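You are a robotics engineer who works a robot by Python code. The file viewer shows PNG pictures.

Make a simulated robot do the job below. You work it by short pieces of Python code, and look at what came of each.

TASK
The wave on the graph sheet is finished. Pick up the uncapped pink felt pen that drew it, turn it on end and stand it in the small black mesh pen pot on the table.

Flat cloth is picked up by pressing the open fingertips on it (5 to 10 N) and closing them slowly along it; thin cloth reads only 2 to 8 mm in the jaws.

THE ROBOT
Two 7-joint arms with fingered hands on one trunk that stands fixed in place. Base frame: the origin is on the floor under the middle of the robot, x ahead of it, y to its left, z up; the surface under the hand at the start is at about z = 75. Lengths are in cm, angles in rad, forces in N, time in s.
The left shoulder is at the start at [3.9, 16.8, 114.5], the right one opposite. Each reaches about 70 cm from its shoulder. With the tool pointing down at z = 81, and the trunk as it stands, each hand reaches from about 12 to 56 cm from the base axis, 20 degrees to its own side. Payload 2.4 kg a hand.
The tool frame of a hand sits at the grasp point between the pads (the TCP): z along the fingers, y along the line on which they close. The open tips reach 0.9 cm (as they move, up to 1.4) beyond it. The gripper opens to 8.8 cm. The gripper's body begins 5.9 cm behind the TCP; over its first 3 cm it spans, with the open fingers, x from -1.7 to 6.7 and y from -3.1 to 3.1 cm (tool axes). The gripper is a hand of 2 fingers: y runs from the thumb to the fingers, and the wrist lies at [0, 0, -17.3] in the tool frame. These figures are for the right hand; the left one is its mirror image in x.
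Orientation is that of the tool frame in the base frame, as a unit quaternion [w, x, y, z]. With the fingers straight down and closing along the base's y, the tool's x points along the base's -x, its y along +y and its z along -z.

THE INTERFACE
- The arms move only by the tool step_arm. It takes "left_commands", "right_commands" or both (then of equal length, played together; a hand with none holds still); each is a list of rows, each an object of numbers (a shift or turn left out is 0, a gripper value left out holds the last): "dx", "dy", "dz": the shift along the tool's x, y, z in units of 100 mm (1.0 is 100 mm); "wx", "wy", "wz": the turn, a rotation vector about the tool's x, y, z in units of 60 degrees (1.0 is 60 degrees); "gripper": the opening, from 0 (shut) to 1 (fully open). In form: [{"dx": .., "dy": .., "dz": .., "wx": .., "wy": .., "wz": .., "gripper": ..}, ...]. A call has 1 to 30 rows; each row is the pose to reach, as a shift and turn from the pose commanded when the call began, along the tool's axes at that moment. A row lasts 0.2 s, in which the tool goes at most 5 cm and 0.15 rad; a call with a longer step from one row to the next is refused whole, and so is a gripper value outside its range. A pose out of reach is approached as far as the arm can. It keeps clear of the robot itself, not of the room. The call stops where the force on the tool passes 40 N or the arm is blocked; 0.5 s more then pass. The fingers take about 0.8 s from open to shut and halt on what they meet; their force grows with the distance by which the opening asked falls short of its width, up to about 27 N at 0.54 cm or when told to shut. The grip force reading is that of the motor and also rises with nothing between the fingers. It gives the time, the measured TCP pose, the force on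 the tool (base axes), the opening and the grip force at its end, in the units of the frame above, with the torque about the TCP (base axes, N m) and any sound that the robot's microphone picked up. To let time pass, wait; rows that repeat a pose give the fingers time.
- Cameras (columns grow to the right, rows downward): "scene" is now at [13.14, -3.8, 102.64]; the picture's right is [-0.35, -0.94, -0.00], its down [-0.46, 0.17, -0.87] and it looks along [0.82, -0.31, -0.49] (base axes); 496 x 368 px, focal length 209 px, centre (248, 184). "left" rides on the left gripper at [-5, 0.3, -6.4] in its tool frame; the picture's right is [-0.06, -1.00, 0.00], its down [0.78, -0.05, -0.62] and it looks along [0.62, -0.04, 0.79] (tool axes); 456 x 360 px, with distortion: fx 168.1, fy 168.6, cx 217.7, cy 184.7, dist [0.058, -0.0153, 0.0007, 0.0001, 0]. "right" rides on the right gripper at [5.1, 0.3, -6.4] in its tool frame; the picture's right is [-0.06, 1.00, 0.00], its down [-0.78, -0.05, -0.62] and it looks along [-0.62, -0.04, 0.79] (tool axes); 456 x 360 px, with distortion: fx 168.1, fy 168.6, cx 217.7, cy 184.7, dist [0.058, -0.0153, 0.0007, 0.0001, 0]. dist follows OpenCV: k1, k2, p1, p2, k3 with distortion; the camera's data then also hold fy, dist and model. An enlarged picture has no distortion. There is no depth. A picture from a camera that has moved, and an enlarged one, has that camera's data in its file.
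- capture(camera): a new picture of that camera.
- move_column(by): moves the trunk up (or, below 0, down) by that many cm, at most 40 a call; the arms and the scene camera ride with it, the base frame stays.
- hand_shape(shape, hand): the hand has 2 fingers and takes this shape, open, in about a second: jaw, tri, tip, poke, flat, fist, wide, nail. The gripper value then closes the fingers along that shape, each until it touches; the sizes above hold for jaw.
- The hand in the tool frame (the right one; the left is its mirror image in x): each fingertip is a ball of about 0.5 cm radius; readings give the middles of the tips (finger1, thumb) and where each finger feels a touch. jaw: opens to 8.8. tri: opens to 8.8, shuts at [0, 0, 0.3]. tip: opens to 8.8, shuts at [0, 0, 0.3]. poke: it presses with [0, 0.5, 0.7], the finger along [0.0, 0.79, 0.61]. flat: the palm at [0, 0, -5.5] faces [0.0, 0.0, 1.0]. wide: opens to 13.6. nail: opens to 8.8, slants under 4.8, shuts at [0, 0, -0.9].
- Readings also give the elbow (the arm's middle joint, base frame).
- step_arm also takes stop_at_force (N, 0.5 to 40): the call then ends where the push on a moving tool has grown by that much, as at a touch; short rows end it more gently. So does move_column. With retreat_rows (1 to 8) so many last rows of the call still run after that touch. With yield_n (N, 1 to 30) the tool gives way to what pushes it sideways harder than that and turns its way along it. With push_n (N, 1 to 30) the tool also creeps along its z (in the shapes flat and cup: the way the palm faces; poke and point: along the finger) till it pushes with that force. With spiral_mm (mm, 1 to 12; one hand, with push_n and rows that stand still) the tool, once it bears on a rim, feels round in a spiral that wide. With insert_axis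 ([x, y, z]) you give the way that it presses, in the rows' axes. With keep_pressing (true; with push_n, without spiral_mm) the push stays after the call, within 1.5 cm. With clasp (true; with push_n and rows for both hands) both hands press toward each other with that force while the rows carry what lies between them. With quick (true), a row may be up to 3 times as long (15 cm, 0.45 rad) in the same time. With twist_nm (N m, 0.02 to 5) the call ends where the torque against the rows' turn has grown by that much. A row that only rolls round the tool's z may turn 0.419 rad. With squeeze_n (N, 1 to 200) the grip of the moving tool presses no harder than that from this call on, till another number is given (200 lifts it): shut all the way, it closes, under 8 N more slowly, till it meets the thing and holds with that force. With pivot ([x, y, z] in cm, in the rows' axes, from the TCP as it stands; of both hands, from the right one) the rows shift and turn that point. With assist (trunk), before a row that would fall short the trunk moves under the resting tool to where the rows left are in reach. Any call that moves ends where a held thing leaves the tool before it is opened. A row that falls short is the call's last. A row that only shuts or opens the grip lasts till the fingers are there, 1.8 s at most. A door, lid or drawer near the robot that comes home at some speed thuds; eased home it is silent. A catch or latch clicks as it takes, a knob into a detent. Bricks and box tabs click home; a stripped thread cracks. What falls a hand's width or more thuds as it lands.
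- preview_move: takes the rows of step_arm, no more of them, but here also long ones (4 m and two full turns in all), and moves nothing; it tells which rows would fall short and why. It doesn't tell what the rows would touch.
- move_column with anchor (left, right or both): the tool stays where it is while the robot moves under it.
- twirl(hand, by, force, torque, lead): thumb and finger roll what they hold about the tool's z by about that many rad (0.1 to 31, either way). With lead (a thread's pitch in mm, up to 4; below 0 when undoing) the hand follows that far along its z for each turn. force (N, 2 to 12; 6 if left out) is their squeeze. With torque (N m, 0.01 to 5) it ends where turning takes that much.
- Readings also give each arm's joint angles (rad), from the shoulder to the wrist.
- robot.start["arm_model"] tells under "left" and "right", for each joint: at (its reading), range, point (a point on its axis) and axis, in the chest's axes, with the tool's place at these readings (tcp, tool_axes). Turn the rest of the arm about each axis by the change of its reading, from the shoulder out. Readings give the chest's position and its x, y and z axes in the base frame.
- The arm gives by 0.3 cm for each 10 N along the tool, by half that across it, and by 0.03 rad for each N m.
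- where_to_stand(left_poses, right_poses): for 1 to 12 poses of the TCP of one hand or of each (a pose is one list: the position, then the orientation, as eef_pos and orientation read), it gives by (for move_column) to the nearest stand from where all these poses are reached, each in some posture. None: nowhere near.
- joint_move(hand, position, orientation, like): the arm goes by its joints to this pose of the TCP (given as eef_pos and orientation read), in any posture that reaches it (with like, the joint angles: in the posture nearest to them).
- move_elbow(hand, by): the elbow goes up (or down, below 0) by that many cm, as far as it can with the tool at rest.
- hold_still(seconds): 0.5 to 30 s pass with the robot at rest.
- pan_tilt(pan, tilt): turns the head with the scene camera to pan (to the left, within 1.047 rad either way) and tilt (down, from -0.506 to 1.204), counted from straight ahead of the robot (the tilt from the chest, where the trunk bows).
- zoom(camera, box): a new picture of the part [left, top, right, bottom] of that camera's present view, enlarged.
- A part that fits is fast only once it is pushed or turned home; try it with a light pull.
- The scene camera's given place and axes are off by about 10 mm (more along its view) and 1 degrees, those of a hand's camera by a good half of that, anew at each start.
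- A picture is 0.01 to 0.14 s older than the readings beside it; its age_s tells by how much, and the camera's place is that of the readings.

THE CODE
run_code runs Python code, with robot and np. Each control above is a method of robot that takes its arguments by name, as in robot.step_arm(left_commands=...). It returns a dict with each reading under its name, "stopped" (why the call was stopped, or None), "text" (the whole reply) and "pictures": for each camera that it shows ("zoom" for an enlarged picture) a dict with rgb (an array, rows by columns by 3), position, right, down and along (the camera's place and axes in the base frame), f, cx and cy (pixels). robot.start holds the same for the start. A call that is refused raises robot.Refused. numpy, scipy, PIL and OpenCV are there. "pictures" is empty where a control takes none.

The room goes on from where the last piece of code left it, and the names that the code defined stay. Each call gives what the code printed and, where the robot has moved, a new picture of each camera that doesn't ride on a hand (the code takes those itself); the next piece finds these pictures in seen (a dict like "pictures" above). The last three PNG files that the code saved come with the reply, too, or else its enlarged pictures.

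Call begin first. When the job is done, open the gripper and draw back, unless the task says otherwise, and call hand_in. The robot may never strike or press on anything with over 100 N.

Request:
begin()

```text
The code runs in /workdir/runs/start0.
time: 0.0
left_eef_pos: [35.78, 1.41, 110.7]
left_orientation: [-0.001, 0.0, 1.0, 0.001]
left_contact_force: [-0.2, 0.8, 0.6]
left_moment: [-0.03, 0.01, 0.0]
left_gripper_width: 8.78
left_finger_force: 0.0
left_shape: jaw
left_fingertips: [[-0.01, 4.89, 0.24], [-0.07, -5.03, 0.24]]
left_joint angles: [1.7, 0.34, -1.131, 1.752, -1.428, 2.011, -0.115]
left_elbow: [30.04, 23.53, 117.34]
right_eef_pos: [35.05, -35.01, 106.28]
right_orientation: [-0.001, 0.0, 1.0, 0.001]
right_contact_force: [0.1, 1.2, -0.2]
right_moment: [-0.01, 0.02, -0.04]
right_gripper_width: 8.79
right_finger_force: 0.0
right_shape: jaw
right_fingertips: [[0.04, 4.86, 0.45], [0.0, -4.92, 0.31]]
right_joint angles: [1.288, 1.297, -0.796, 1.787, -1.576, 2.009, 2.023]
right_elbow: [13.04, -42.39, 113.24]
trunk travel left (down, up): [-37.5, 47.5]
chest position: [2.23, -0.25, 114.5]
chest axes: [[0.997, 0.0001, -0.0777], [0.0, 1.0, 0.0013], [0.0777, -0.0013, 0.997]]
head pan, tilt: [-0.36, 0.51]
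at 0 s; pictures: scene
```

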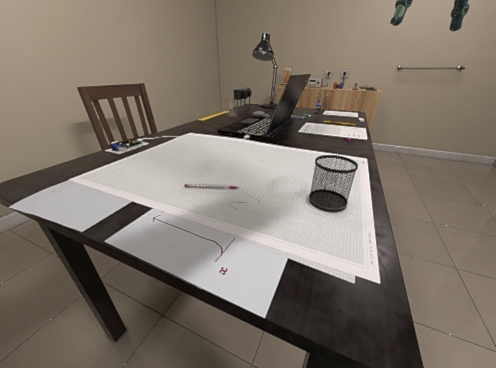

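```python
from PIL import Image
import json
print(robot.start.keys())
print(robot.start['arm_model'])
def save(p,name,s=1):
    im=Image.fromarray(np.array(p['rgb']).astype(np.uint8))
    if s!=1: im=im.resize((im.width*s,im.height*s),Image.LANCZOS)
    im.save(name)
def cam(p): return {k:v for k,v in p.items() if k!='rgb'}
r=robot.zoom(camera='scene',box=[160,150,280,240]); z1=r['pictures']['zoom']; print(cam(z1)); save(z1,'z1.png')
r=robot.capture(camera='left'); L0=r['pictures']['left']; print(cam(L0)); save(L0,'l.png',2)
r=robot.capture(camera='right'); R0=r['pictures']['right']; print(cam(R0)); save(R0,'r.png',2)
S0=robot.start['pictures']['scene']; print(cam(S0))
```

```text
dict_keys(['stopped', 'text', 'time', 'left_eef_pos', 'left_orientation', 'left_contact_force', 'left_moment', 'left_gripper_width', 'left_finger_force', 'left_shape', 'left_fingertips', 'left_joint angles', 'left_elbow', 'right_eef_pos', 'right_orientation', 'right_contact_force', 'right_moment', 'right_gripper_width', 'right_finger_force', 'right_shape', 'right_fingertips', 'right_joint angles', 'right_elbow', 'trunk travel left (down, up)', 'chest position', 'chest axes', 'head pan, tilt', 'pictures', 'arm_model'])
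{'left': {'at': [1.69995, 0.34104, -1.13062, 1.75318, -1.4282, 2.00975, -0.11589], 'range': [[-1.15192, 2.96706], [-0.40143, 2.56563], [-2.56563, 2.56563], [0.03491, 2.51327], [-2.86234, 2.86234], [-2.00713, 2.00713], [-3.00197, 3.00197]], 'point': [[1.61, 10.53, 0.0], [1.61, 16.94, 0.0], [9.19, 19.65, 1.0], [27.54, 23.64, 4.62], [30.74, 16.95, 8.65], [31.93, 1.7, 16.01], [32.37, 1.69, 10.53]], 'axis': [[-0.0001, -1.0, 0.0013], [-0.1322, 0.0013, 0.9912], [-0.9342, -0.3346, -0.1241], [0.2608, -0.4028, -0.8773], [-0.0702, 0.8985, -0.4334], [0.9901, 0.1156, 0.0793], [-0.08, 0.0015, 0.9968]], 'slides': [False, False, False, False, False, False, False], 'tcp': [33.32, 1.67, -1.25], 'tool_axes': [[-0.9968, 0.0001, -0.08], [0.0002, 1.0, -0.0015], [0.08, -0.0015, -0.9968]]}, 'right': {'at': [1.28893, 1.29748, -0.79657, 1.78792, -1.57516, 2.00852, 2.02301], 'range': [[-1.15192, 2.96706], [-0.40143, 2.56563], [-2.56563, 2.56563], [0.03491, 2.51327], [-2.86234, 2.86234], [-2.00713, 2.00713], [-3.00197, 3.00197]], 'point': [[1.61, -10.22, 0.03], [1.61, -16.63, 0.04], [3.71, -24.44, -0.55], [10.97, -42.14, -0.61], [18.39, -41.44, 3.37], [31.59, -34.71, 11.64], [32.03, -34.72, 6.16]], 'axis': [[-0.0001, -1.0, 0.0013], [-0.2749, -0.0013, -0.9615], [0.2595, -0.963, -0.0729], [-0.4507, -0.1876, 0.8728], [0.7782, 0.3965, 0.4871], [-0.4354, 0.8995, -0.0366], [0.0801, -0.0018, -0.9968]], 'slides': [False, False, False, False, False, False, False], 'tcp': [32.98, -34.74, -5.61], 'tool_axes': [[-0.9968, 0.0, -0.0801], [0.0002, 1.0, -0.0018], [0.0801, -0.0018, -0.9968]]}}
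{'position': array([ 13.14,  -3.8 , 102.64]), 'right': array([-3.514e-01, -9.362e-01, -1.000e-04]), 'down': array([-0.4593,  0.1724, -0.8714]), 'along': array([ 0.8159, -0.3062, -0.4906]), 'f': 855.2, 'cx': 362.5, 'cy': 139.0, 'age_s': 0.05}
{'position': array([ 40.82,   1.66, 117.14]), 'right': array([ 6.27e-02, -9.98e-01,  3.00e-04]), 'down': array([-0.7835, -0.049 ,  0.6195]), 'along': array([-0.6182, -0.0391, -0.785 ]), 'f': 168.1, 'cx': 217.7, 'cy': 184.7, 'fy': 168.6, 'dist': array([ 0.058 , -0.0153,  0.0007,  0.0001,  0.    ]), 'model': 'radial', 'age_s': 0.028}
{'position': array([ 30.06, -34.65, 112.55]), 'right': array([6.31e-02, 9.98e-01, 6.00e-04]), 'down': array([ 0.7853, -0.05  ,  0.6171]), 'along': array([ 0.6159, -0.0384, -0.7869]), 'f': 168.1, 'cx': 217.7, 'cy': 184.7, 'fy': 168.6, 'dist': array([ 0.058 , -0.0153,  0.0007,  0.0001,  0.    ]), 'model': 'radial', 'age_s': 0.044}
{'position': array([ 13.14,  -3.8 , 102.64]), 'right': array([-3.514e-01, -9.362e-01, -1.000e-04]), 'down': array([-0.4593,  0.1724, -0.8714]), 'along': array([ 0.8159, -0.3062, -0.4906]), 'f': 209.2, 'cx': 248.0, 'cy': 184.0, 'age_s': 0.05}
at 0 s; pictures: z1.png, l.png, r.png
```

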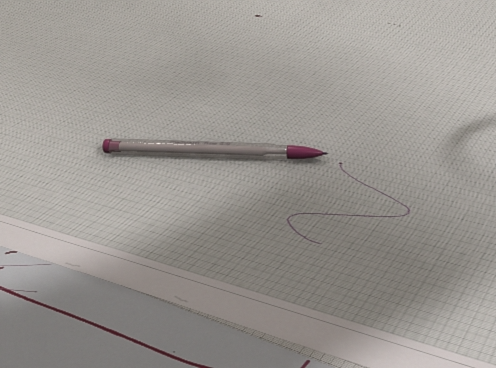

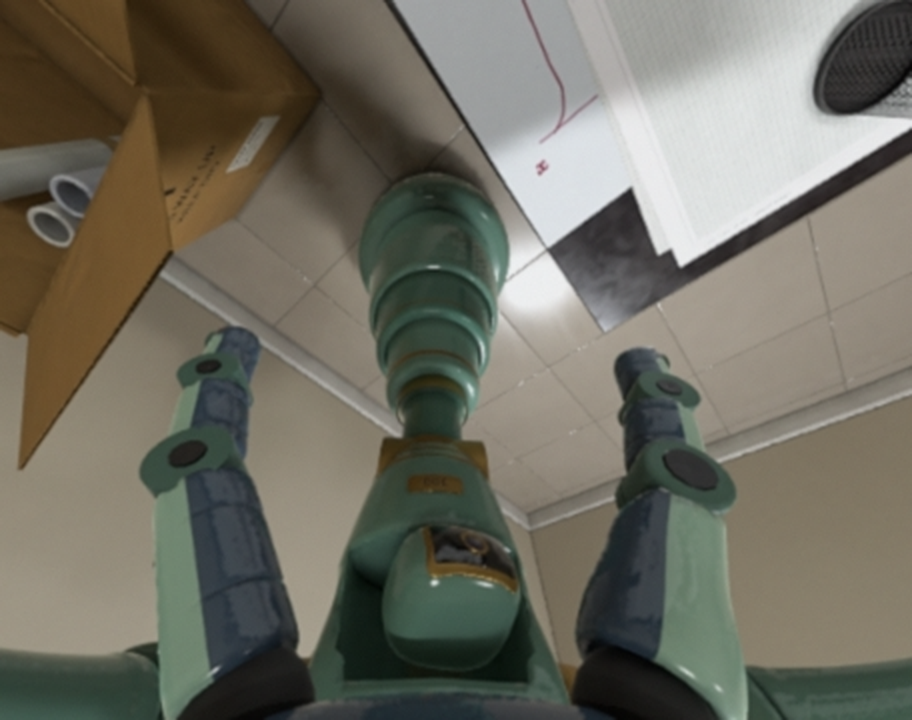

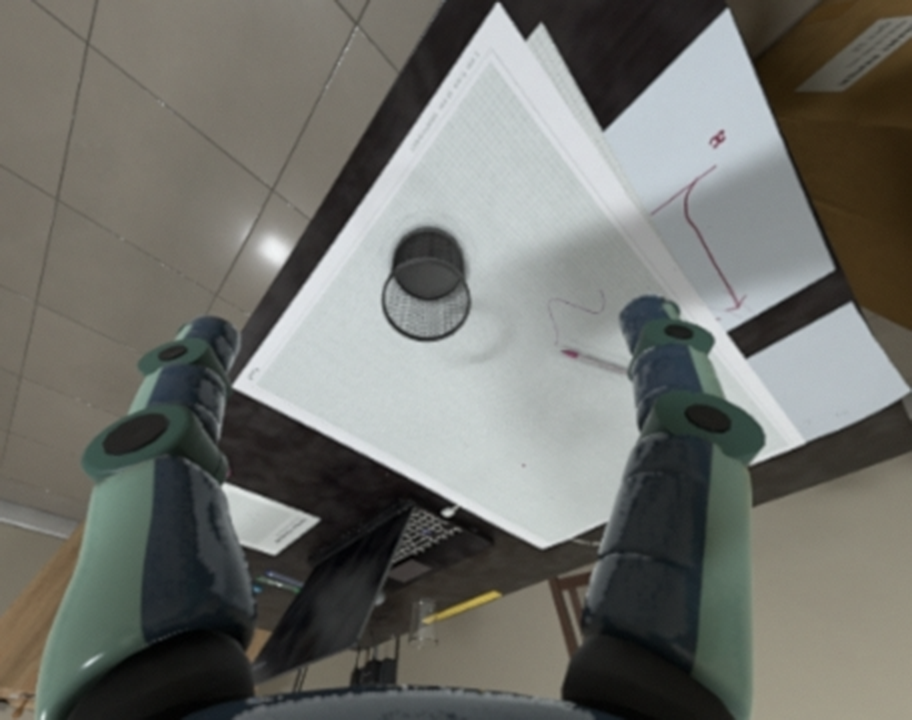

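```python
import cv2
from scipy.spatial.transform import Rotation as Rot
def ray(p,u,v):
    if 'dist' in p and p.get('dist') is not None:
        K=np.array([[p['f'],0,p['cx']],[0,p.get('fy',p['f']),p['cy']],[0,0,1]])
        x,y=cv2.undistortPoints(np.array([[[u,v]]],float),K,np.array(p['dist']))[0,0]
    else:
        x=(u-p['cx'])/p['f']; y=(v-p['cy'])/p.get('fy',p['f'])
    d=x*np.array(p['right'])+y*np.array(p['down'])+np.array(p['along'])
    return np.array(p['position'],float),d/np.linalg.norm(d)
def onz(p,u,v,z):
    o,d=ray(p,u,v); return o+d*(z-o[2])/d[2]
def tri(*rays):
    A=np.zeros((3,3));b=np.zeros(3)
    for o,d in rays:
        M=np.eye(3)-np.outer(d,d);A+=M;b+=M@o
    X=np.linalg.solve(A,b)
    return X,[float(np.linalg.norm(np.cross(X-o,d))) for o,d in rays]
def proj(p,X):
    v=np.array(X,float)-p['position']
    c=np.array([v@p['right'],v@p['down'],v@p['along']])
    K=np.array([[p['f'],0,p['cx']],[0,p.get('fy',p['f']),p['cy']],[0,0,1]])
    d=np.array(p['dist']) if p.get('dist') is not None else np.zeros(5)
    return cv2.projectPoints(c.reshape(1,1,3),np.zeros(3),np.zeros(3),K,d)[0][0,0]
np.set_printoptions(precision=2,suppress=True)
print('tip',onz(z1,327,153,75.5),'end',onz(z1,102,146,75.5))
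print(tri(ray(z1,327,153),ray(R0,280,175.5)))
print('pot bottom',onz(S0,328,202,75),onz(R0,214,132,75))
print('pot top',tri(ray(S0,336,164),ray(R0,213,149)))
r=robot.zoom(camera='scene',box=[280,140,390,222]); z2=r['pictures']['zoom']; save(z2,'z2.png')
r=robot.zoom(camera='right',box=[170,100,330,220]); z3=r['pictures']['zoom']; save(z3,'z3.png',2)
```

```text
tip [ 57.38 -18.02  75.5 ] end [63.26 -4.87 75.5 ]
(array([ 58.43, -18.76,  74.32]), [0.5563697371421554, 0.556369737142155])
pot bottom [ 44.51 -35.53  75.  ] [ 44.26 -36.37  75.  ]
pot top (array([ 44.41, -36.05,  84.3 ]), [0.5900858132260032, 0.5900858132259964])
at 0 s; pictures: z2.png, z3.png
```

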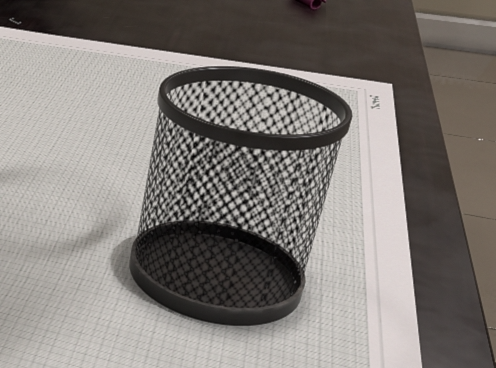

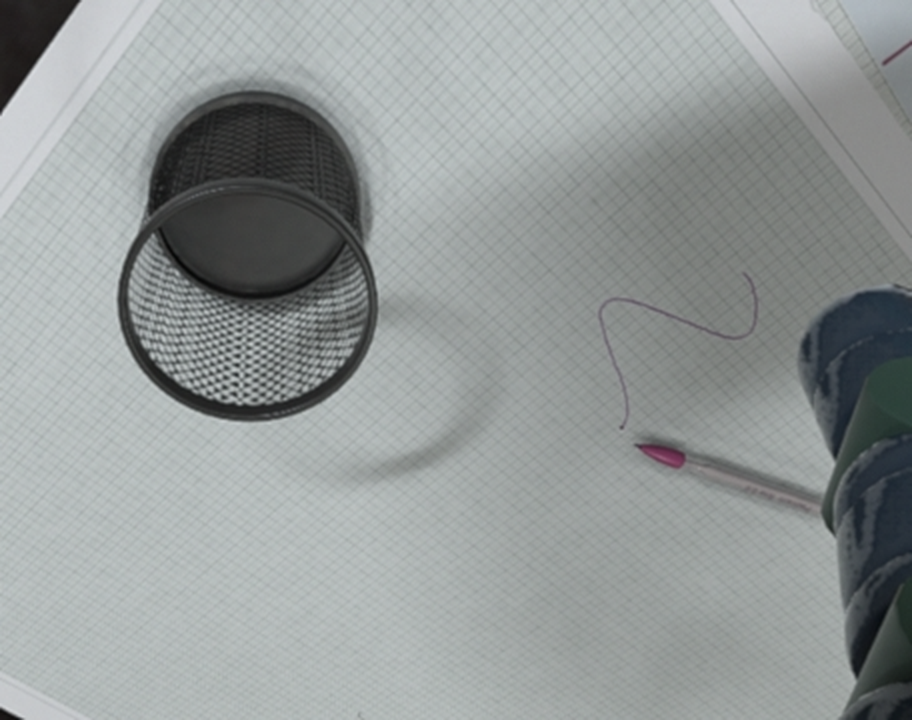

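```python
def q_from_R(R):
    x,y,z,w=Rot.from_matrix(R).as_quat(); return [float(w),float(x),float(y),float(z)]
def R_from_q(q): return Rot.from_quat([q[1],q[2],q[3],q[0]]).as_matrix()
a=np.array([0.41,0.912,0]);a/=np.linalg.norm(a)  # tip -> rear
up=np.array([0,0,1.])
def grasp_R(t,sgn=1,a_=None):
    aa=a if a_ is None else a_
    z=-up*np.cos(t)+aa*np.sin(t)
    x=-(aa*np.cos(t)+up*np.sin(t))*sgn
    y=np.cross(z,x); return np.c_[x,y,z]
G=np.array([59.5,-15.3,75.6])
for t in [0,15,30,45]:
  for sgn in [1,-1]:
    R=grasp_R(np.radians(t),sgn)
    try:
        r=robot.where_to_stand(right_poses=[list(map(float,G))+q_from_R(R)])
        print(t,sgn,r['text'])
    except Exception as e: print(t,sgn,e)
```

```text
0 1 by: None
0 -1 by: None
15 1 by: -30.0
15 -1 by: -30.0
30 1 by: -30.0
30 -1 by: -30.0
45 1 by: -30.0
45 -1 by: -30.0
at 0 s; pictures: scene
```

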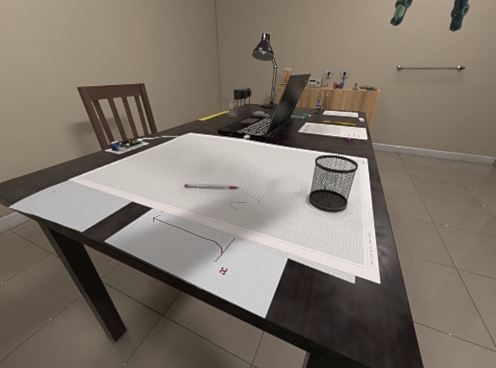

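```python
print('corner',onz(L0,302,165,75),'edge',onz(L0,195,0,75),onz(L0,455,75,75))
print(onz(S0,300,345,75),onz(S0,0,200,75),onz(S0,420,365,75),onz(S0,367,125,75))
print('laptop',onz(S0,218,133,75),onz(S0,272,141,75))
def wts(P,R,hand='right'):
    r=robot.where_to_stand(**{hand+'_poses':[list(map(float,P))+q_from_R(R)]}); return r['by']
n=np.cross(a,up)  # forward-ish normal
print(n)
for t in [0,10,20,30,45,60]:
    out=[]
    for lean in [0,10,20,30]:
        R=Rot.from_rotvec(-a*np.radians(lean)).as_matrix()@grasp_R(np.radians(t),1)
        out.append((np.round(R[:,2],2).tolist(),wts(G,R)))
    print(t,out)
for t in [0,-15,-30,-45]:
    print('left',t,[wts(G,grasp_R(np.radians(t),s),'left') for s in (1,-1)])
```

```text
corner [ 16.38 -24.28  75.  ] edge [46.58  5.81 75.  ] [ 39.05 -46.9   75.  ]
[ 22.07 -13.47  75.  ] [72.54 36.72 75.  ] [ 16.02 -24.38  75.  ] [  97.28 -103.95   75.  ]
laptop [110.35 -25.06  75.  ] [ 90.34 -43.64  75.  ]
[ 0.91 -0.41  0.  ]
0 [([0.0, 0.0, -1.0], None), ([0.16, -0.07, -0.98], -30.0), ([0.31, -0.14, -0.94], -30.0), ([0.46, -0.21, -0.87], -30.0)]
10 [([0.07, 0.16, -0.98], -30.0), ([0.23, 0.09, -0.97], -30.0), ([0.38, 0.02, -0.93], -30.0), ([0.52, -0.04, -0.85], -30.0)]
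20 [([0.14, 0.31, -0.94], -30.0), ([0.29, 0.25, -0.93], -30.0), ([0.43, 0.18, -0.88], -30.0), ([0.57, 0.12, -0.81], -30.0)]
30 [([0.21, 0.46, -0.87], -30.0), ([0.34, 0.39, -0.85], -30.0), ([0.48, 0.33, -0.81], -30.0), ([0.6, 0.28, -0.75], -30.0)]
45 [([0.29, 0.64, -0.71], -30.0), ([0.4, 0.59, -0.7], -30.0), ([0.51, 0.55, -0.66], -30.0), ([0.61, 0.5, -0.61], -30.0)]
60 [([0.36, 0.79, -0.5], -30.0), ([0.43, 0.75, -0.49], -30.0), ([0.51, 0.72, -0.47], -30.0), ([0.58, 0.69, -0.43], -30.0)]
left 0 [None, None]
left -15 [None, None]
left -30 [None, None]
left -45 [None, None]
at 0 s; pictures: scene
```

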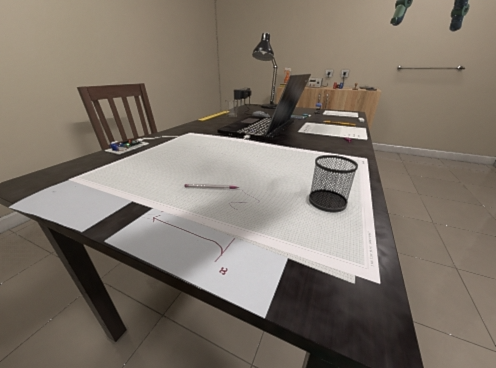

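```python
from scipy.optimize import least_squares
AM=robot.start['arm_model']
def fk(hand,q,cp,cA):
    m=AM[hand]; Rm=np.eye(3); t=np.zeros(3); pts=[]
    for i in range(7):
        ax=np.array(m['axis'][i]);ax=ax/np.linalg.norm(ax); p=np.array(m['point'][i])
        pts.append(Rm@p+t)
        Ri=Rot.from_rotvec(ax*(q[i]-m['at'][i])).as_matrix()
        t=t+Rm@(p-Ri@p); Rm=Rm@Ri
    P=Rm@np.array(m['tcp'])+t; Rt=Rm@np.array(m['tool_axes']).T
    C=np.array(cA).T
    return C@P+cp,C@Rt,[C@p+cp for p in pts]
st=robot.start
cp=np.array(st['chest position']);cA=np.array(st['chest axes'])
P,Rt,pts=fk('right',st['right_joint angles'],cp,cA);print(P,Rt,np.array(pts))
rng=np.random.default_rng(0)
def ik(hand,P,R,cp,cA,q0=None,n=12):
    lo,hi=np.array(AM[hand]['range']).T; sols=[]
    for k in range(n):
        qi=np.clip(q0,lo+1e-3,hi-1e-3) if (q0 is not None and k==0) else rng.uniform(lo,hi)
        def res(q):
            p,r,_=fk(hand,q,cp,cA); return np.r_[p-P,20*Rot.from_matrix(r@R.T).as_rotvec()]
        s=least_squares(res,qi,bounds=(lo,hi),max_nfev=60)
        sols.append((np.linalg.norm(s.fun),s.x))
    sols.sort(key=lambda s:s[0]); return sols
for dz in [-10,-15,-20,-25,-30]:
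    print(dz,[ (t,round(ik('right',G,grasp_R(np.radians(t)),cp+[0,0,dz],cA,st['right_joint angles'],2)[0][0],2)) for t in [0,15,30,45]])
```

```text
[ 34.68 -35.   106.28] [[-1.  0.  0.]
 [ 0.  1. -0.]
 [-0. -0. -1.]] [[  3.84 -10.47 114.39]
 [  3.84 -16.88 114.39]
 [  5.89 -24.69 113.63]
 [ 13.13 -42.38 112.97]
 [ 20.84 -41.69 116.36]
 [ 34.65 -34.98 123.59]
 [ 34.66 -34.99 118.09]]
-10 [(0, np.float64(3.5)), (15, np.float64(2.27)), (30, np.float64(1.56)), (45, np.float64(1.45))]
-15 [(0, np.float64(2.87)), (15, np.float64(1.58)), (30, np.float64(2.32)), (45, np.float64(2.75))]
-20 [(0, np.float64(2.58)), (15, np.float64(1.24)), (30, np.float64(0.26)), (45, np.float64(2.09))]
-25 [(0, np.float64(2.65)), (15, np.float64(1.27)), (30, np.float64(0.16)), (45, np.float64(0.0))]
-30 [(0, np.float64(3.06)), (15, np.float64(1.64)), (30, np.float64(0.43)), (45, np.float64(0.67))]
at 0 s; pictures: none, as the robot has not moved
```

```python
def show(r,keys=('stopped','time','right_eef_pos','right_orientation','right_contact_force','right_gripper_width','right_finger_force','right_joint angles','right_elbow','left_eef_pos','chest position','chest axes')):
    for k in keys:
        if k in r: print(k,':',r[k])
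r=robot.move_column(by=-10); print(r['text']); last=r
```

```text
time: 1.8
left_eef_pos: [35.61, 1.34, 100.68]
left_orientation: [-0.001, 0.0, 1.0, 0.001]
left_contact_force: [-0.6, -0.5, -0.8]
left_moment: [0.01, -0.02, -0.04]
left_gripper_width: 8.78
left_finger_force: 0.1
left_shape: jaw
left_fingertips: [[-0.01, 4.89, 0.24], [-0.07, -5.03, 0.24]]
left_joint angles: [1.754, 0.353, -1.131, 1.815, -1.4, 2.0, -0.059]
left_elbow: [31.21, 23.74, 107.36]
right_eef_pos: [35.05, -35.03, 96.19]
right_orientation: [-0.001, 0.0, 1.0, 0.001]
right_contact_force: [0.1, -0.2, -0.7]
right_moment: [0.01, 0.0, 0.01]
right_gripper_width: 8.79
right_finger_force: 0.0
right_shape: jaw
right_fingertips: [[0.04, 4.86, 0.45], [-0.02, -4.98, 0.32]]
right_joint angles: [1.26, 1.344, -0.719, 1.848, -1.55, 2.002, 2.04]
right_elbow: [13.1, -42.54, 103.21]
trunk travel left (down, up): [-27.5, 57.5]
chest position: [3.47, -0.08, 104.82]
chest axes: [[0.9913, 0.0002, -0.1315], [0.0, 1.0, 0.0013], [0.1315, -0.0013, 0.9913]]
head pan, tilt: [-0.36, 0.51]
at 2 s; pictures: scene
```

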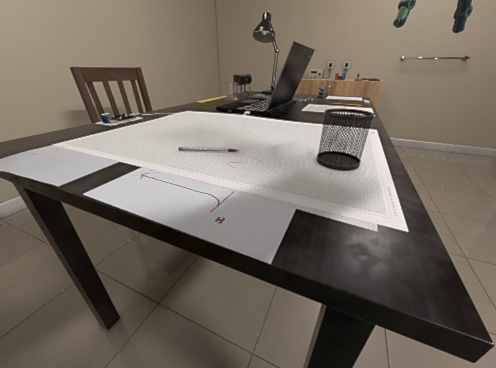

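```python
def chest(d):
    th=0.0778+0.0054*(-d); return np.array([2.23+0.124*(-d),-0.08,114.5+0.968*d]),np.array([[np.cos(th),0,-np.sin(th)],[0,1,0],[np.sin(th),0,np.cos(th)]])
def drop_R(t,az,sgn):
    h=np.array([np.cos(az),np.sin(az),0]); z=h*np.cos(t)-up*np.sin(t); x=sgn*(h*np.sin(t)+up*np.cos(t)); return np.c_[x,np.cross(z,x),z]
for d in [-15,-20,-25]:
    c,A=chest(d)
    for t in [0,10,20,30]:
        for sgn in [1,-1]:
            s=ik('right',G,grasp_R(np.radians(t),sgn),c,A,last['right_joint angles'],3)[0]
            print(d,t,sgn,round(s[0],2),s[1],fk('right',s[1],c,A)[2][3])
```

```text
-15 0 1 1.5 [ 1.68 -0.09  2.49  0.21 -2.48 -1.31 -2.76] [ 32.63 -16.01  96.27]
-15 0 -1 4.14 [ 1.66 -0.39  1.76  0.84  1.57  1.29  3.  ] [31.62 -8.84 97.62]
-15 10 1 0.6 [ 1.61  0.12 -1.8   0.21 -1.2   1.31  0.47] [ 32.61 -17.39  96.08]
-15 10 -1 4.05 [ 1.33  0.45 -1.03  1.04 -2.01  1.43 -2.21] [ 29.61 -26.47  91.33]
-15 20 1 1.59 [ 1.39  0.41 -1.05  0.79 -1.81  1.33  0.69] [ 30.42 -25.35  92.54]
-15 20 -1 0.0 [ 1.56  0.25 -1.48  0.36  1.78 -1.27  0.46] [ 32.23 -20.72  95.52]
-15 30 1 0.01 [ 1.71 -0.09  2.21  0.56 -1.57 -1.26  3.  ] [ 32.78 -16.48  97.58]
-15 30 -1 0.0 [ 1.42  0.37 -1.09  0.56  1.58 -1.25  0.47] [ 30.99 -24.11  93.17]
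-20 0 1 0.73 [ 1.64 -0.09  0.66  0.21 -0.66 -1.6  -2.76] [ 33.45 -15.99  93.87]
-20 0 -1 0.73 [ 1.66 -0.11  1.02  0.21  2.12  1.57 -2.79] [ 33.45 -15.99  93.86]
-20 10 1 0.0 [ 1.78  0.21 -1.96  0.41 -1.06  1.35  0.57] [ 33.3  -19.8   94.67]
-20 10 -1 0.0 [ 1.72  0.22 -1.61  0.41  1.75 -1.42  0.6 ] [ 33.26 -19.98  93.83]
-20 20 1 0.0 [ 1.7   0.39 -1.58  0.65 -1.3   1.3   0.64] [ 32.3  -24.49  93.38]
-20 20 -1 2.07 [ 1.35  0.42 -0.77  0.99 -2.02  1.54 -2.34] [ 30.48 -26.08  86.75]
-20 30 1 0.0 [ 1.81  0.47 -1.99  0.77 -0.78  1.05  0.5 ] [ 31.55 -26.75  95.33]
-20 30 -1 2.48 [ 1.63  0.64 -1.52  1.1  -1.36  1.05 -2.3 ] [ 29.4  -30.76  92.12]
-25 0 1 1.07 [ 1.74 -0.3   1.22  0.61  1.89  1.69  0.15] [ 33.52 -11.15  89.78]
-25 0 -1 0.3 [ 1.81  0.07 -1.35  0.21 -1.78  1.64 -2.59] [ 34.04 -15.98  91.5 ]
-25 10 1 0.0 [ 1.69  0.26 -1.01  0.57  1.2  -1.66 -2.46] [ 33.66 -21.43  88.97]
-25 10 -1 2.07 [ 1.93 -0.38  1.81  0.9   1.57  1.49  3.  ] [32.83 -9.15 93.15]
-25 20 1 0.29 [ 1.63 -0.26  1.06  0.81  2.37  1.79  0.05] [ 33.55 -12.02  87.33]
-25 20 -1 0.0 [ 2.08  0.33 -2.4   0.76  2.62 -1.14  0.53] [ 32.48 -23.81  95.87]
-25 30 1 0.0 [ 1.81 -0.29  1.6   0.87 -1.09 -1.65  3.  ] [ 33.62 -11.71  90.59]
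-25 30 -1 6.49 [ 2.07  0.47 -2.57  0.88  0.08  0.94  3.  ] [ 31.34 -27.58  94.89]
at 2 s; pictures: none, as the robot has not moved
```

```python
def pose(r,hand='right'): return np.array(r[hand+'_eef_pos'],float),R_from_q(r[hand+'_orientation'])
def rows_to(P0,R0,P,R,step=2.5,rstep=0.11,n=None,grip=None,ease=True):
    dp=R0.T@(np.array(P,float)-P0); w=Rot.from_matrix(R0.T@R).as_rotvec()
    if n is None:
        n=int(np.ceil(max(np.linalg.norm(dp)/step,np.linalg.norm(w)/rstep,1)*(1.25 if ease else 1)))
    n=min(n,30)
    rows=[]
    for i in range(1,n+1):
        s=i/n
        if ease: s=0.6*s+0.4*(3*s*s-2*s**3)
        d=dp*s/10; ww=w*s/(np.pi/3)
        row=dict(dx=float(d[0]),dy=float(d[1]),dz=float(d[2]),wx=float(ww[0]),wy=float(ww[1]),wz=float(ww[2]))
        if grip is not None: row['gripper']=float(grip)
        rows.append(row)
    return rows
def prev(P,R,hand='right',**k):
    P0,R0=pose(last,hand); r=robot.preview_move(**{hand+'_commands':rows_to(P0,R0,P,R,**k)}); print(r['text']); return r
def go(P,R=None,hand='right',step=2.5,rstep=0.11,n=None,grip=None,ease=True,**kw):
    global last
    P0,R0=pose(last,hand)
    if R is None: R=R0
    last=robot.step_arm(**{hand+'_commands':rows_to(P0,R0,P,R,step,rstep,n,grip,ease)},**kw)
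    P1,R1=pose(last,hand)
    print('stop',last['stopped'],'pos',P1,'err',P1-np.array(P),'rot err',round(np.degrees(Rot.from_matrix(R1@R.T).magnitude()),2),'F',last[hand+'_contact_force'],'w',last[hand+'_gripper_width'],'gf',last[hand+'_finger_force'],'q',last[hand+'_joint angles'],'elb',last[hand+'_elbow'])
    return last
Rg=grasp_R(np.radians(15))
_=prev([53,-18,96],Rg)
```

```text
every row is in reach
right fingertips at the last pose, as now bent (base frame): [[48.5, -15.8, 95.7], [57.5, -19.9, 95.8]]
at 2 s; pictures: scene
```

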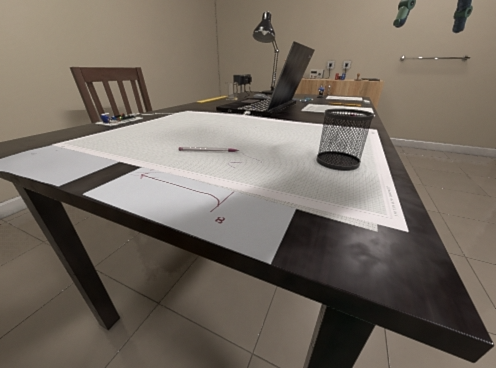

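```python
S1=seen['scene']
r=robot.zoom(camera='scene',box=[165,120,255,187]); z4=r['pictures']['zoom']; save(z4,'z4.png',2)
r=robot.zoom(camera='scene',box=[290,100,400,182]); z5=r['pictures']['zoom']; save(z5,'z5.png',2)
go([53,-18,96],Rg)
R1=robot.capture(camera='right')['pictures']['right']; save(R1,'r.png',2)
```

```text
stop None pos [ 52.87 -17.98  96.15] err [-0.13  0.02  0.15] rot err 0.36 F [0.2, 0.5, 0.1] w 8.79 gf 0.0 q [1.653, 0.62, -1.101, 1.164, -1.639, 1.745, 0.962] elb [28.89, -30.61, 104.26]
at 6 s; pictures: scene, z4.png, z5.png, r.png
```

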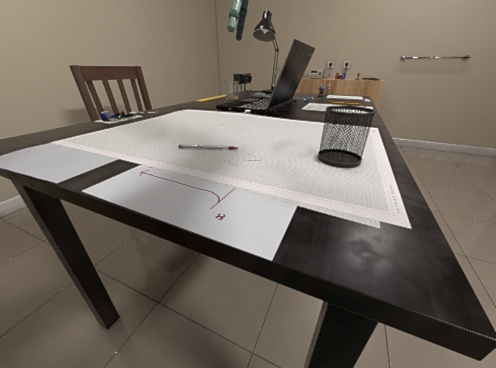

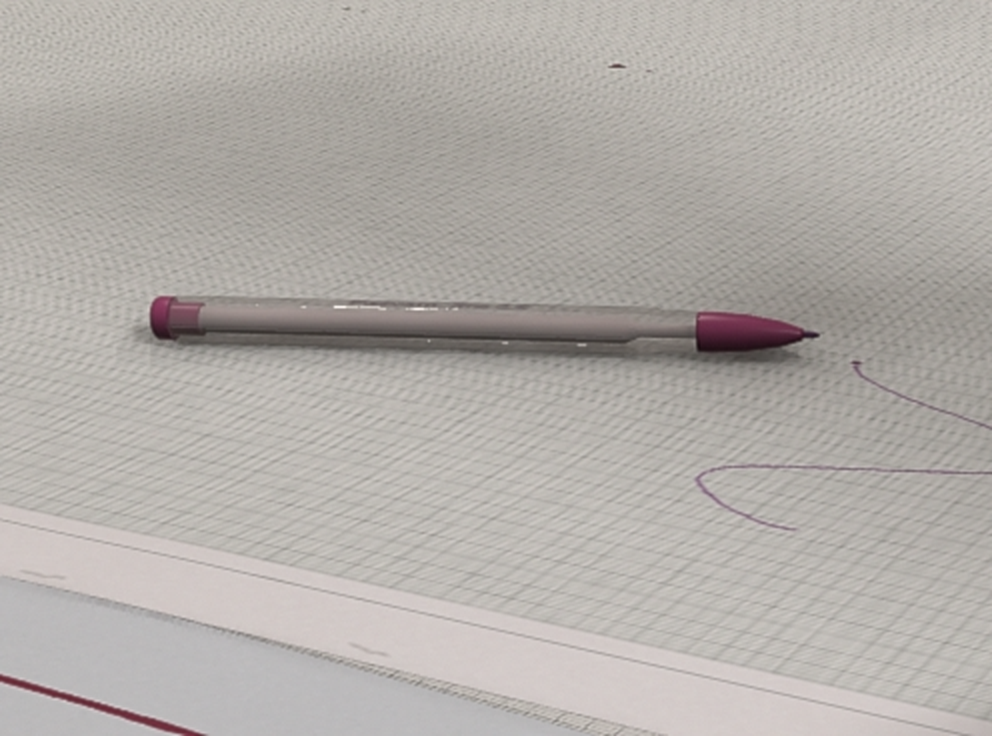

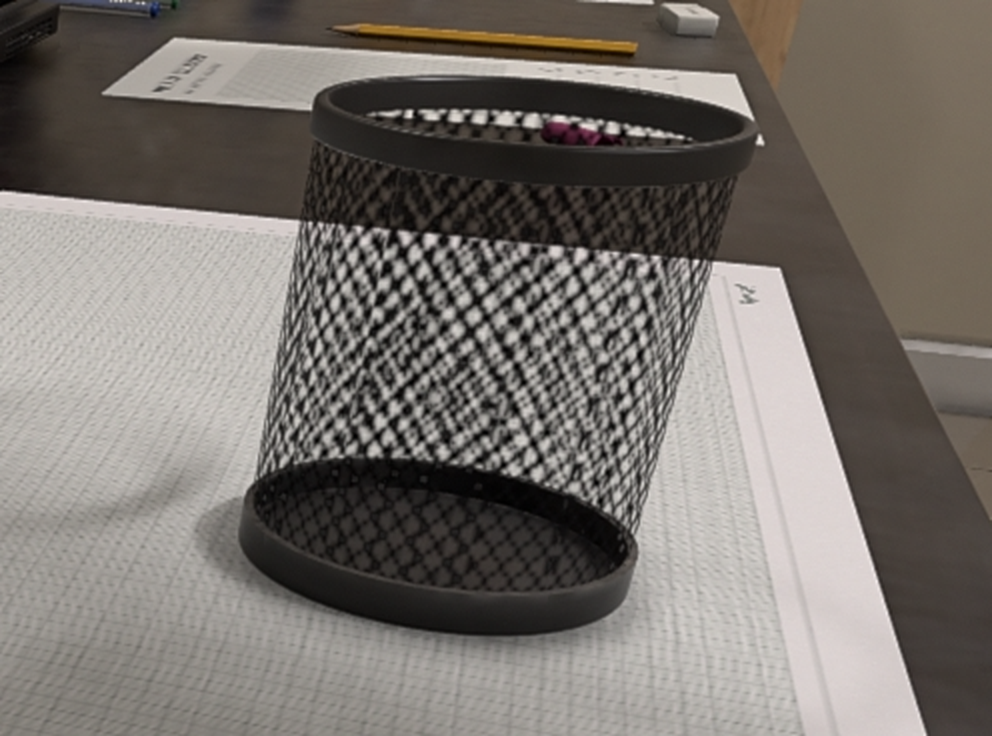

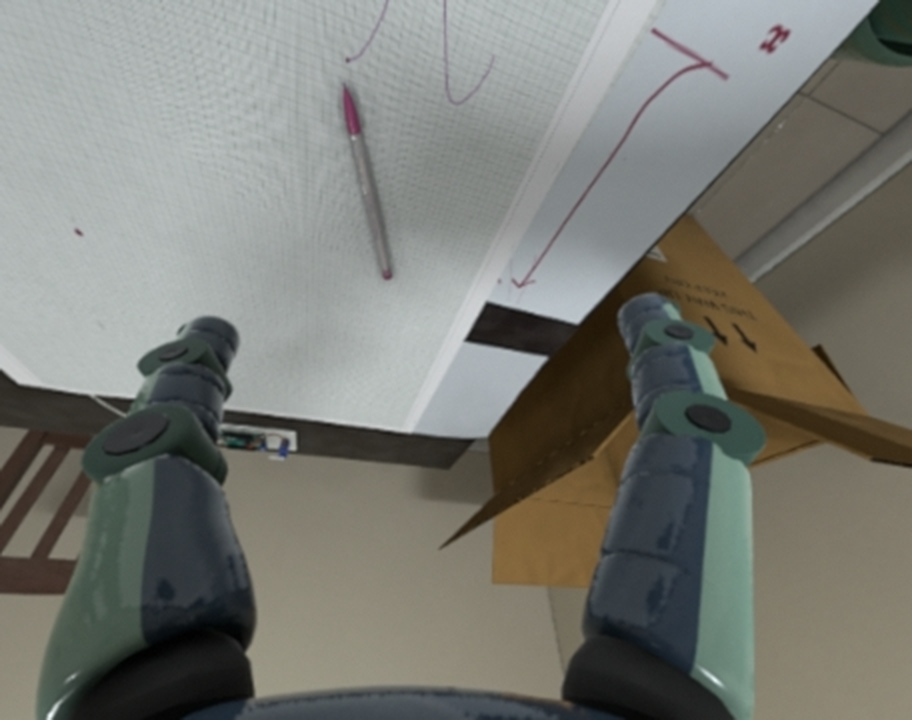

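```python
print('tip',tri(ray(R1,172.5,41),ray(R0,280,175.5)),onz(R1,172.5,41,75.45),'rear',onz(R1,194,139,75.45))
print('dot',tri(ray(R1,174,30),ray(z3,622/2,427/2)))
L1=robot.capture(camera='left')['pictures']['left']; save(L1,'l.png',2)
last=robot.pan_tilt(pan=0.7,tilt=0.3)
S2=robot.capture(camera='scene')['pictures']['scene']; save(S2,'s.png',2); print(cam(S2))
```

```text
tip (array([ 56.52, -20.41,  76.48]), [0.39720231313571724, 0.3972023131357084]) [ 57.02 -20.61  75.45] rear [62.65 -8.15 75.45]
dot (array([ 55.9 , -20.9 ,  75.84]), [0.4711865030678148, 0.47118650306780574])
{'position': array([12.09,  6.86, 94.61]), 'right': array([ 0.64, -0.77, -0.  ]), 'down': array([-0.23, -0.19, -0.95]), 'along': array([ 0.73,  0.61, -0.3 ]), 'f': 209.2, 'cx': 248.0, 'cy': 184.0, 'age_s': 0.025}
at 7 s; pictures: scene, l.png, s.png
```

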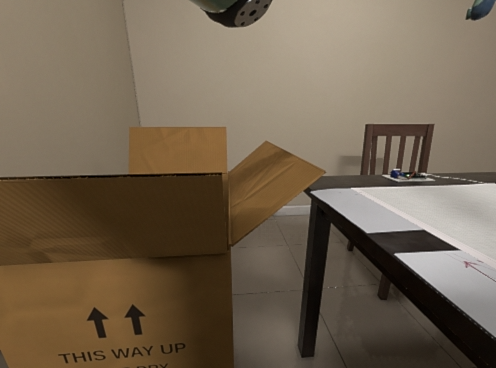

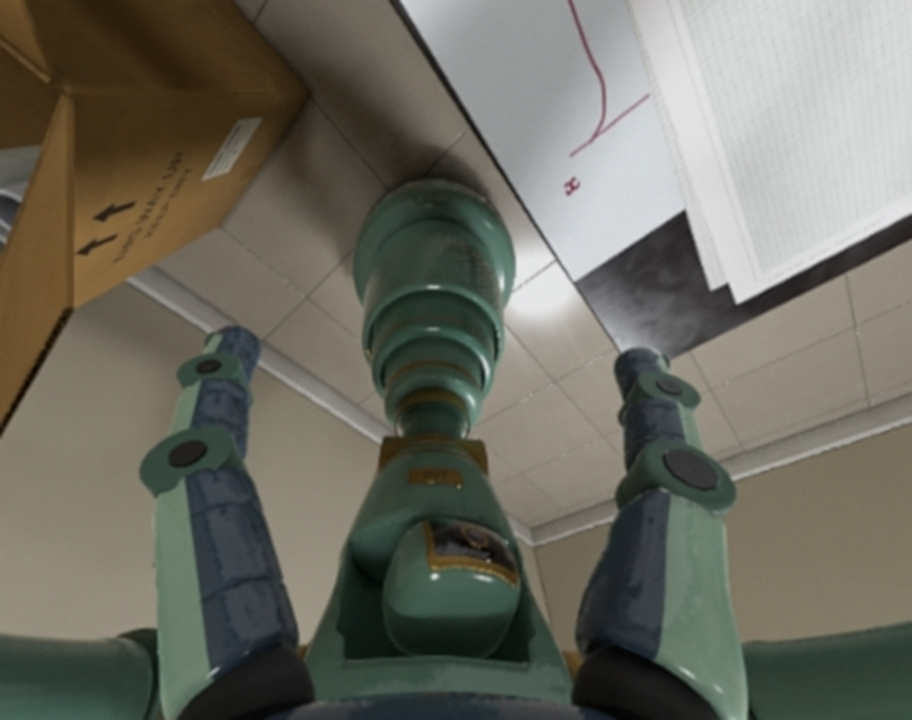

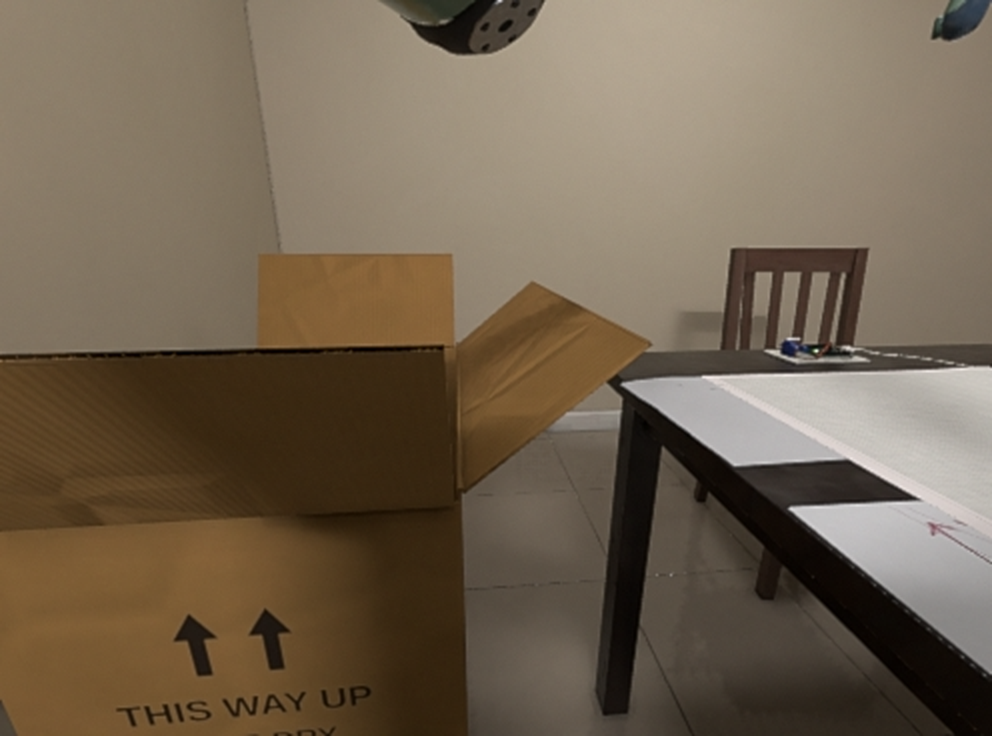

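```python
print('box top corner',tri(ray(S2,231,250),ray(L0,74,44),ray(L1,36,46)))
print('flap corner',tri(ray(L0,65,50),ray(S2,222.5,173.5)))
print('flap far corner',tri(ray(L0,10,234),ray(L1,0,218)))
print('side flap',tri(ray(S2,326,172),ray(R1,456,228)), tri(ray(S2,266,141),ray(R1,220,274)))
o,d=ray(S2,222.5,173.5); print([o+d*s for s in (15,20,25,30,35)])
o,d=ray(S2,326,172); print([o+d*s for s in (25,30,35,40,45)])
print(last['left_elbow'])
```

```text
box top corner (array([38.81, 33.43, 68.11]), [0.5457360461515766, 0.5470614936221219, 0.124733054899029])
flap corner (array([36.58, 28.26, 84.26]), [3.9715641885336415, 3.971564188533645])
flap far corner (array([ 75.12, -43.5 , 137.24]), [4.135935646415598, 4.135935646415618])
side flap (array([30.81, 13.45, 90.48]), [0.5332956746549331, 0.5332956746549431]) (array([95.66, 65.61, 84.26]), [0.16684949933091128, 0.16684949933090826])
[array([21.97, 17.52, 90.9 ]), array([25.27, 21.07, 89.67]), array([28.56, 24.62, 88.43]), array([31.86, 28.17, 87.2 ]), array([35.15, 31.73, 85.96])]
[array([35.1 , 14.78, 88.9 ]), array([39.71, 16.37, 87.76]), array([44.31, 17.95, 86.62]), array([48.91, 19.54, 85.48]), array([53.52, 21.12, 84.33])]
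[31.04, 23.7, 107.26]
at 7 s; pictures: none, as the robot has not moved
```

```python
last=robot.pan_tilt(pan=-0.4,tilt=0.25)
PL,RL=pose(last,'left')
RL2=Rot.from_rotvec([0,-np.radians(30),0]).as_matrix()@RL
print(RL2[:,2])
_=prev([42,8,112],RL2,'left')
```

```text
[ 0.5   0.   -0.87]
every row is in reach
left fingertips at the last pose, as now bent (base frame): [[42.0, 13.0, 111.8], [42.0, 3.1, 111.8]]
at 9 s; pictures: scene
```

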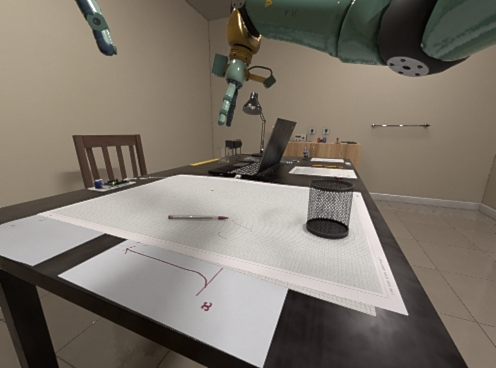

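```python
go([42,6,112],RL2,'left')
last=robot.move_elbow(hand='left',by=5); print(last['left_elbow'],last['left_joint angles'],last['stopped'])
```

```text
stop None pos [ 41.9    6.   111.86] err [-0.1   0.   -0.14] rot err 0.35 F [1.0, -0.5, -0.4] w 8.78 gf 0.0 q [2.225, 0.536, -1.36, 1.766, -1.525, 1.777, -0.337] elb [26.11, 28.29, 117.28]
[22.07, 28.2, 122.29] [2.536, 0.538, -1.763, 1.765, -1.311, 1.492, -0.38] None
at 13 s; pictures: scene
```

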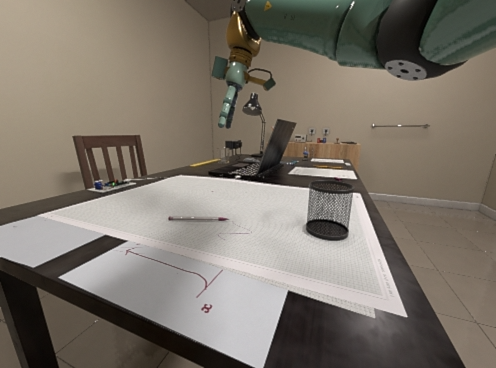

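```python
last=robot.move_column(by=-9); show(last)
R2=robot.capture(camera='right')['pictures']['right']; save(R2,'r.png',2)
```

```text
stopped : None
time : 14.8
right_eef_pos : [52.88, -17.76, 87.12]
right_orientation : [0.108, -0.54, 0.831, 0.072]
right_contact_force : [0.0, 0.2, 0.7]
right_gripper_width : 8.79
right_finger_force : 0.0
right_joint angles : [1.691, 0.674, -1.073, 1.288, -1.623, 1.759, 1.019]
right_elbow : [29.7, -31.49, 94.75]
left_eef_pos : [41.8, 6.13, 103.12]
chest position : [5.49, -0.06, 95.39]
chest axes : [[0.9793, 0.0001, -0.2023], [0.0, 1.0, 0.0004], [0.2023, -0.0004, 0.9793]]
at 15 s; pictures: scene, r.png
```

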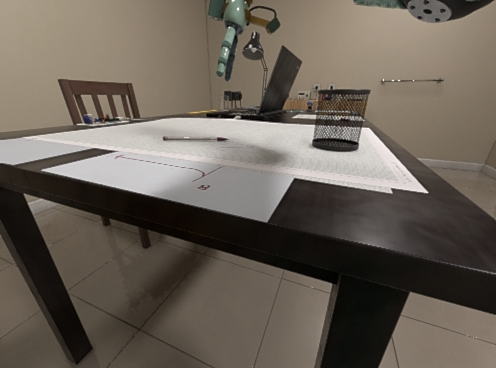

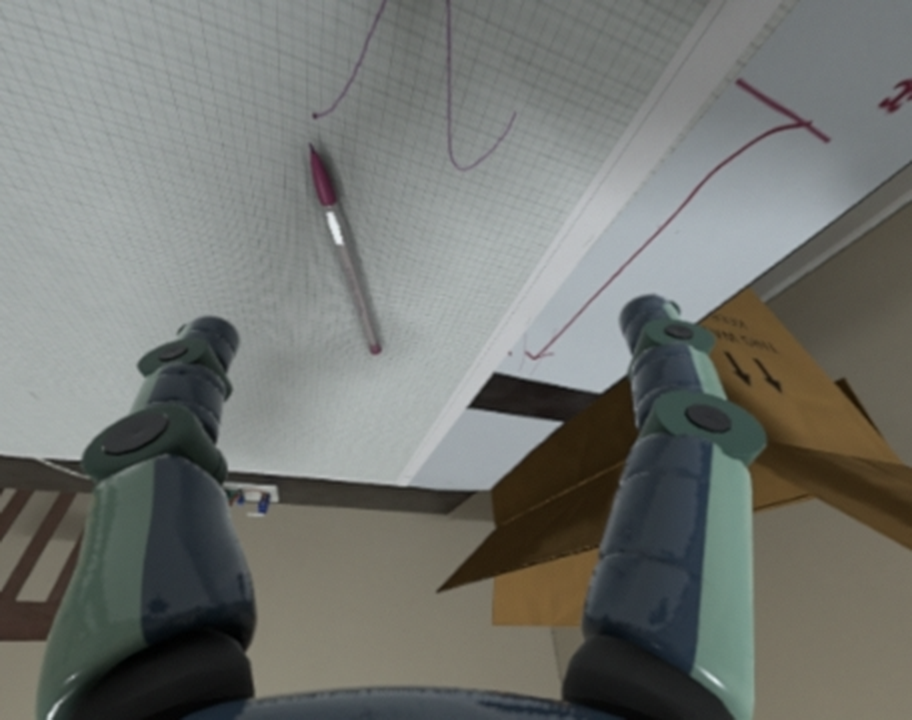

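```python
print('tip',tri(ray(R1,172.5,41),ray(R2,155,71.5)),onz(R2,155,71.5,75.45))
print('rear',tri(ray(R1,194,139),ray(R2,188,176)),onz(R2,188,176,75.45))
print('dot',tri(ray(R1,174,30),ray(R2,157.5,58)))
print('arrow',tri(ray(R1,260,143),ray(R2,267,179)))
last=robot.hand_shape(shape='nail',hand='right'); print(last['right_fingertips'],last['right_gripper_width'])
go([57.5,-18,82],Rg,grip=0.4)
print(last['right_fingertips'])
R3=robot.capture(camera='right')['pictures']['right']; save(R3,'r.png',2)
sc=robot.capture(camera='scene')['pictures']['scene']; u,v=proj(sc,last['right_eef_pos']); 
z6=robot.zoom(camera='scene',box=[int(u-55),int(v-40),int(u+55),int(v+42)])['pictures']['zoom']; save(z6,'z.png',2)
```

```text
tip (array([ 56.87, -20.78,  76.1 ]), [0.09114886922695231, 0.09114886922695442]) [ 57.19 -20.75  75.45]
rear (array([62.71, -8.22, 75.47]), [0.0869955542362056, 0.08699555423622324]) [62.79 -8.25 75.45]
dot (array([ 56.21, -21.33,  75.72]), [0.05434669214504222, 0.05434669214502487])
arrow (array([52.43, -0.72, 74.67]), [0.09833545878797945, 0.09833545878798358])
[[0.04, 4.86, 0.45], [-0.02, -4.98, 0.32]] 8.79
stop None pos [ 57.51 -18.03  81.89] err [ 0.01 -0.03 -0.11] rot err 0.41 F [0.4, -0.5, 0.8] w 3.65 gf 0.1 q [1.655, 0.531, -1.126, 0.96, -1.705, 1.628, 0.82] elb [31.19, -28.05, 93.63]
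[[0.01, 2.38, -0.77], [0.04, -2.33, -0.75]]
at 17 s; pictures: scene, r.png, z.png
```

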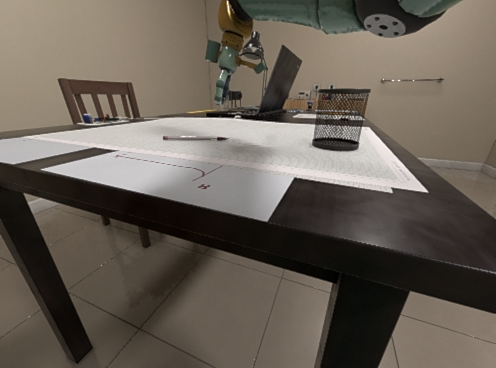

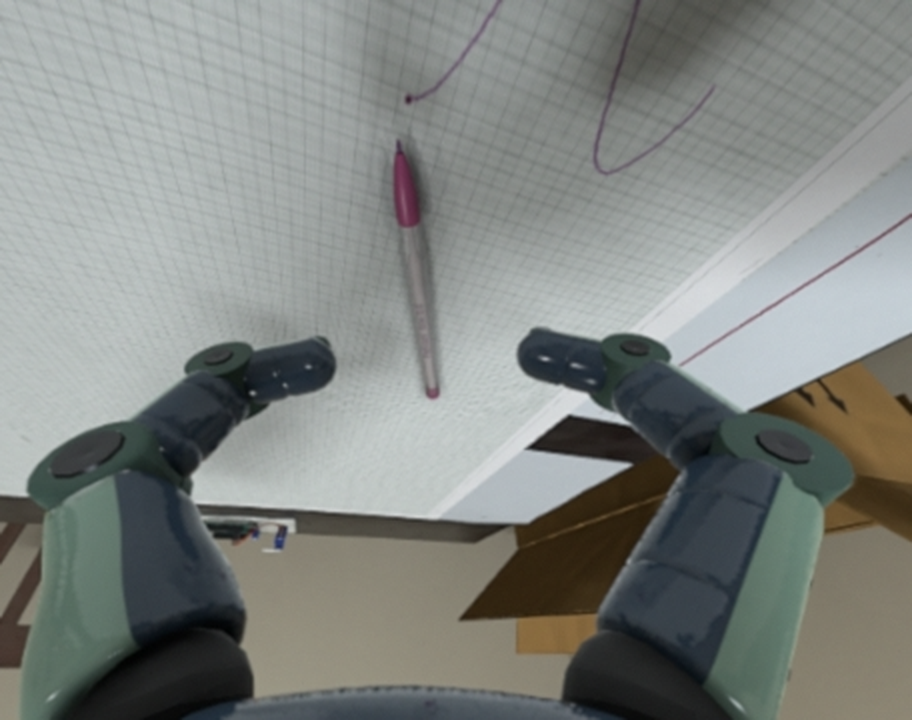

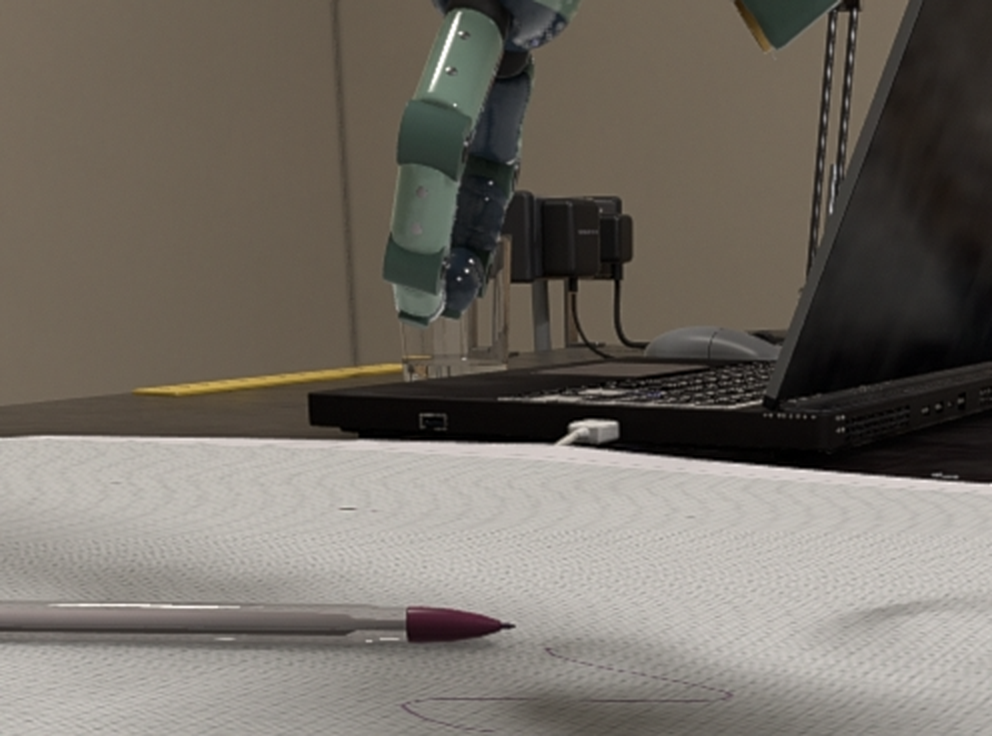

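```python
P,R=pose(last)
for ft in last['right_fingertips']: print(proj(R3,P+R@np.array(ft))*2)
tipX=tri(ray(R1,172.5,41),ray(R2,155,71.5),ray(R3,199,70));print('tip',tipX,onz(R3,199,70,75.45))
print('cone end',tri(ray(R2,164.5,102.5),ray(R3,204,112.5),ray(R1,177.5,67)),onz(R3,204,112.5,75.6))
print('rear',tri(ray(R1,194,139),ray(R2,188,176),ray(R3,216.5,197.5)),onz(R3,216.5,197.5,75.45))
print('dot',tri(ray(R1,174,30),ray(R2,157.5,58),ray(R3,204.5,49.5)),onz(R3,204.5,49.5,75))
z7=robot.zoom(camera='right',box=[140,55,300,205])['pictures']['zoom']; save(z7,'z.png',2); print(cam(z7),z7['rgb'].shape)
```

```text
[550.62 387.35]
[338.39 395.91]
tip (array([ 57.39, -20.6 ,  74.79]), [0.18900809459823206, 0.08533921197842777, 0.10462588774030478]) [ 57.33 -20.81  75.45]
cone end (array([ 58.44, -18.29,  75.03]), [0.03815092836757302, 0.12461028571977063, 0.15916278572004436]) [ 58.38 -18.57  75.6 ]
rear (array([62.9 , -8.07, 75.27]), [0.15841091361653656, 0.029503592892211435, 0.13126447945378814]) [62.92 -8.3  75.45]
dot (array([ 56.69, -21.18,  74.32]), [0.14518243398604702, 0.0731576812481562, 0.07439979627989425]) [ 56.64 -21.36  75.  ]
{'position': array([ 54.64, -23.88,  86.73]), 'right': array([-0.88,  0.47,  0.01]), 'down': array([0.29, 0.53, 0.8 ]), 'along': array([ 0.37,  0.71, -0.6 ]), 'f': 413.5, 'cx': 222.4, 'cy': 309.9, 'age_s': 0.022} (360, 456, 3)
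at 17 s; pictures: z.png
```

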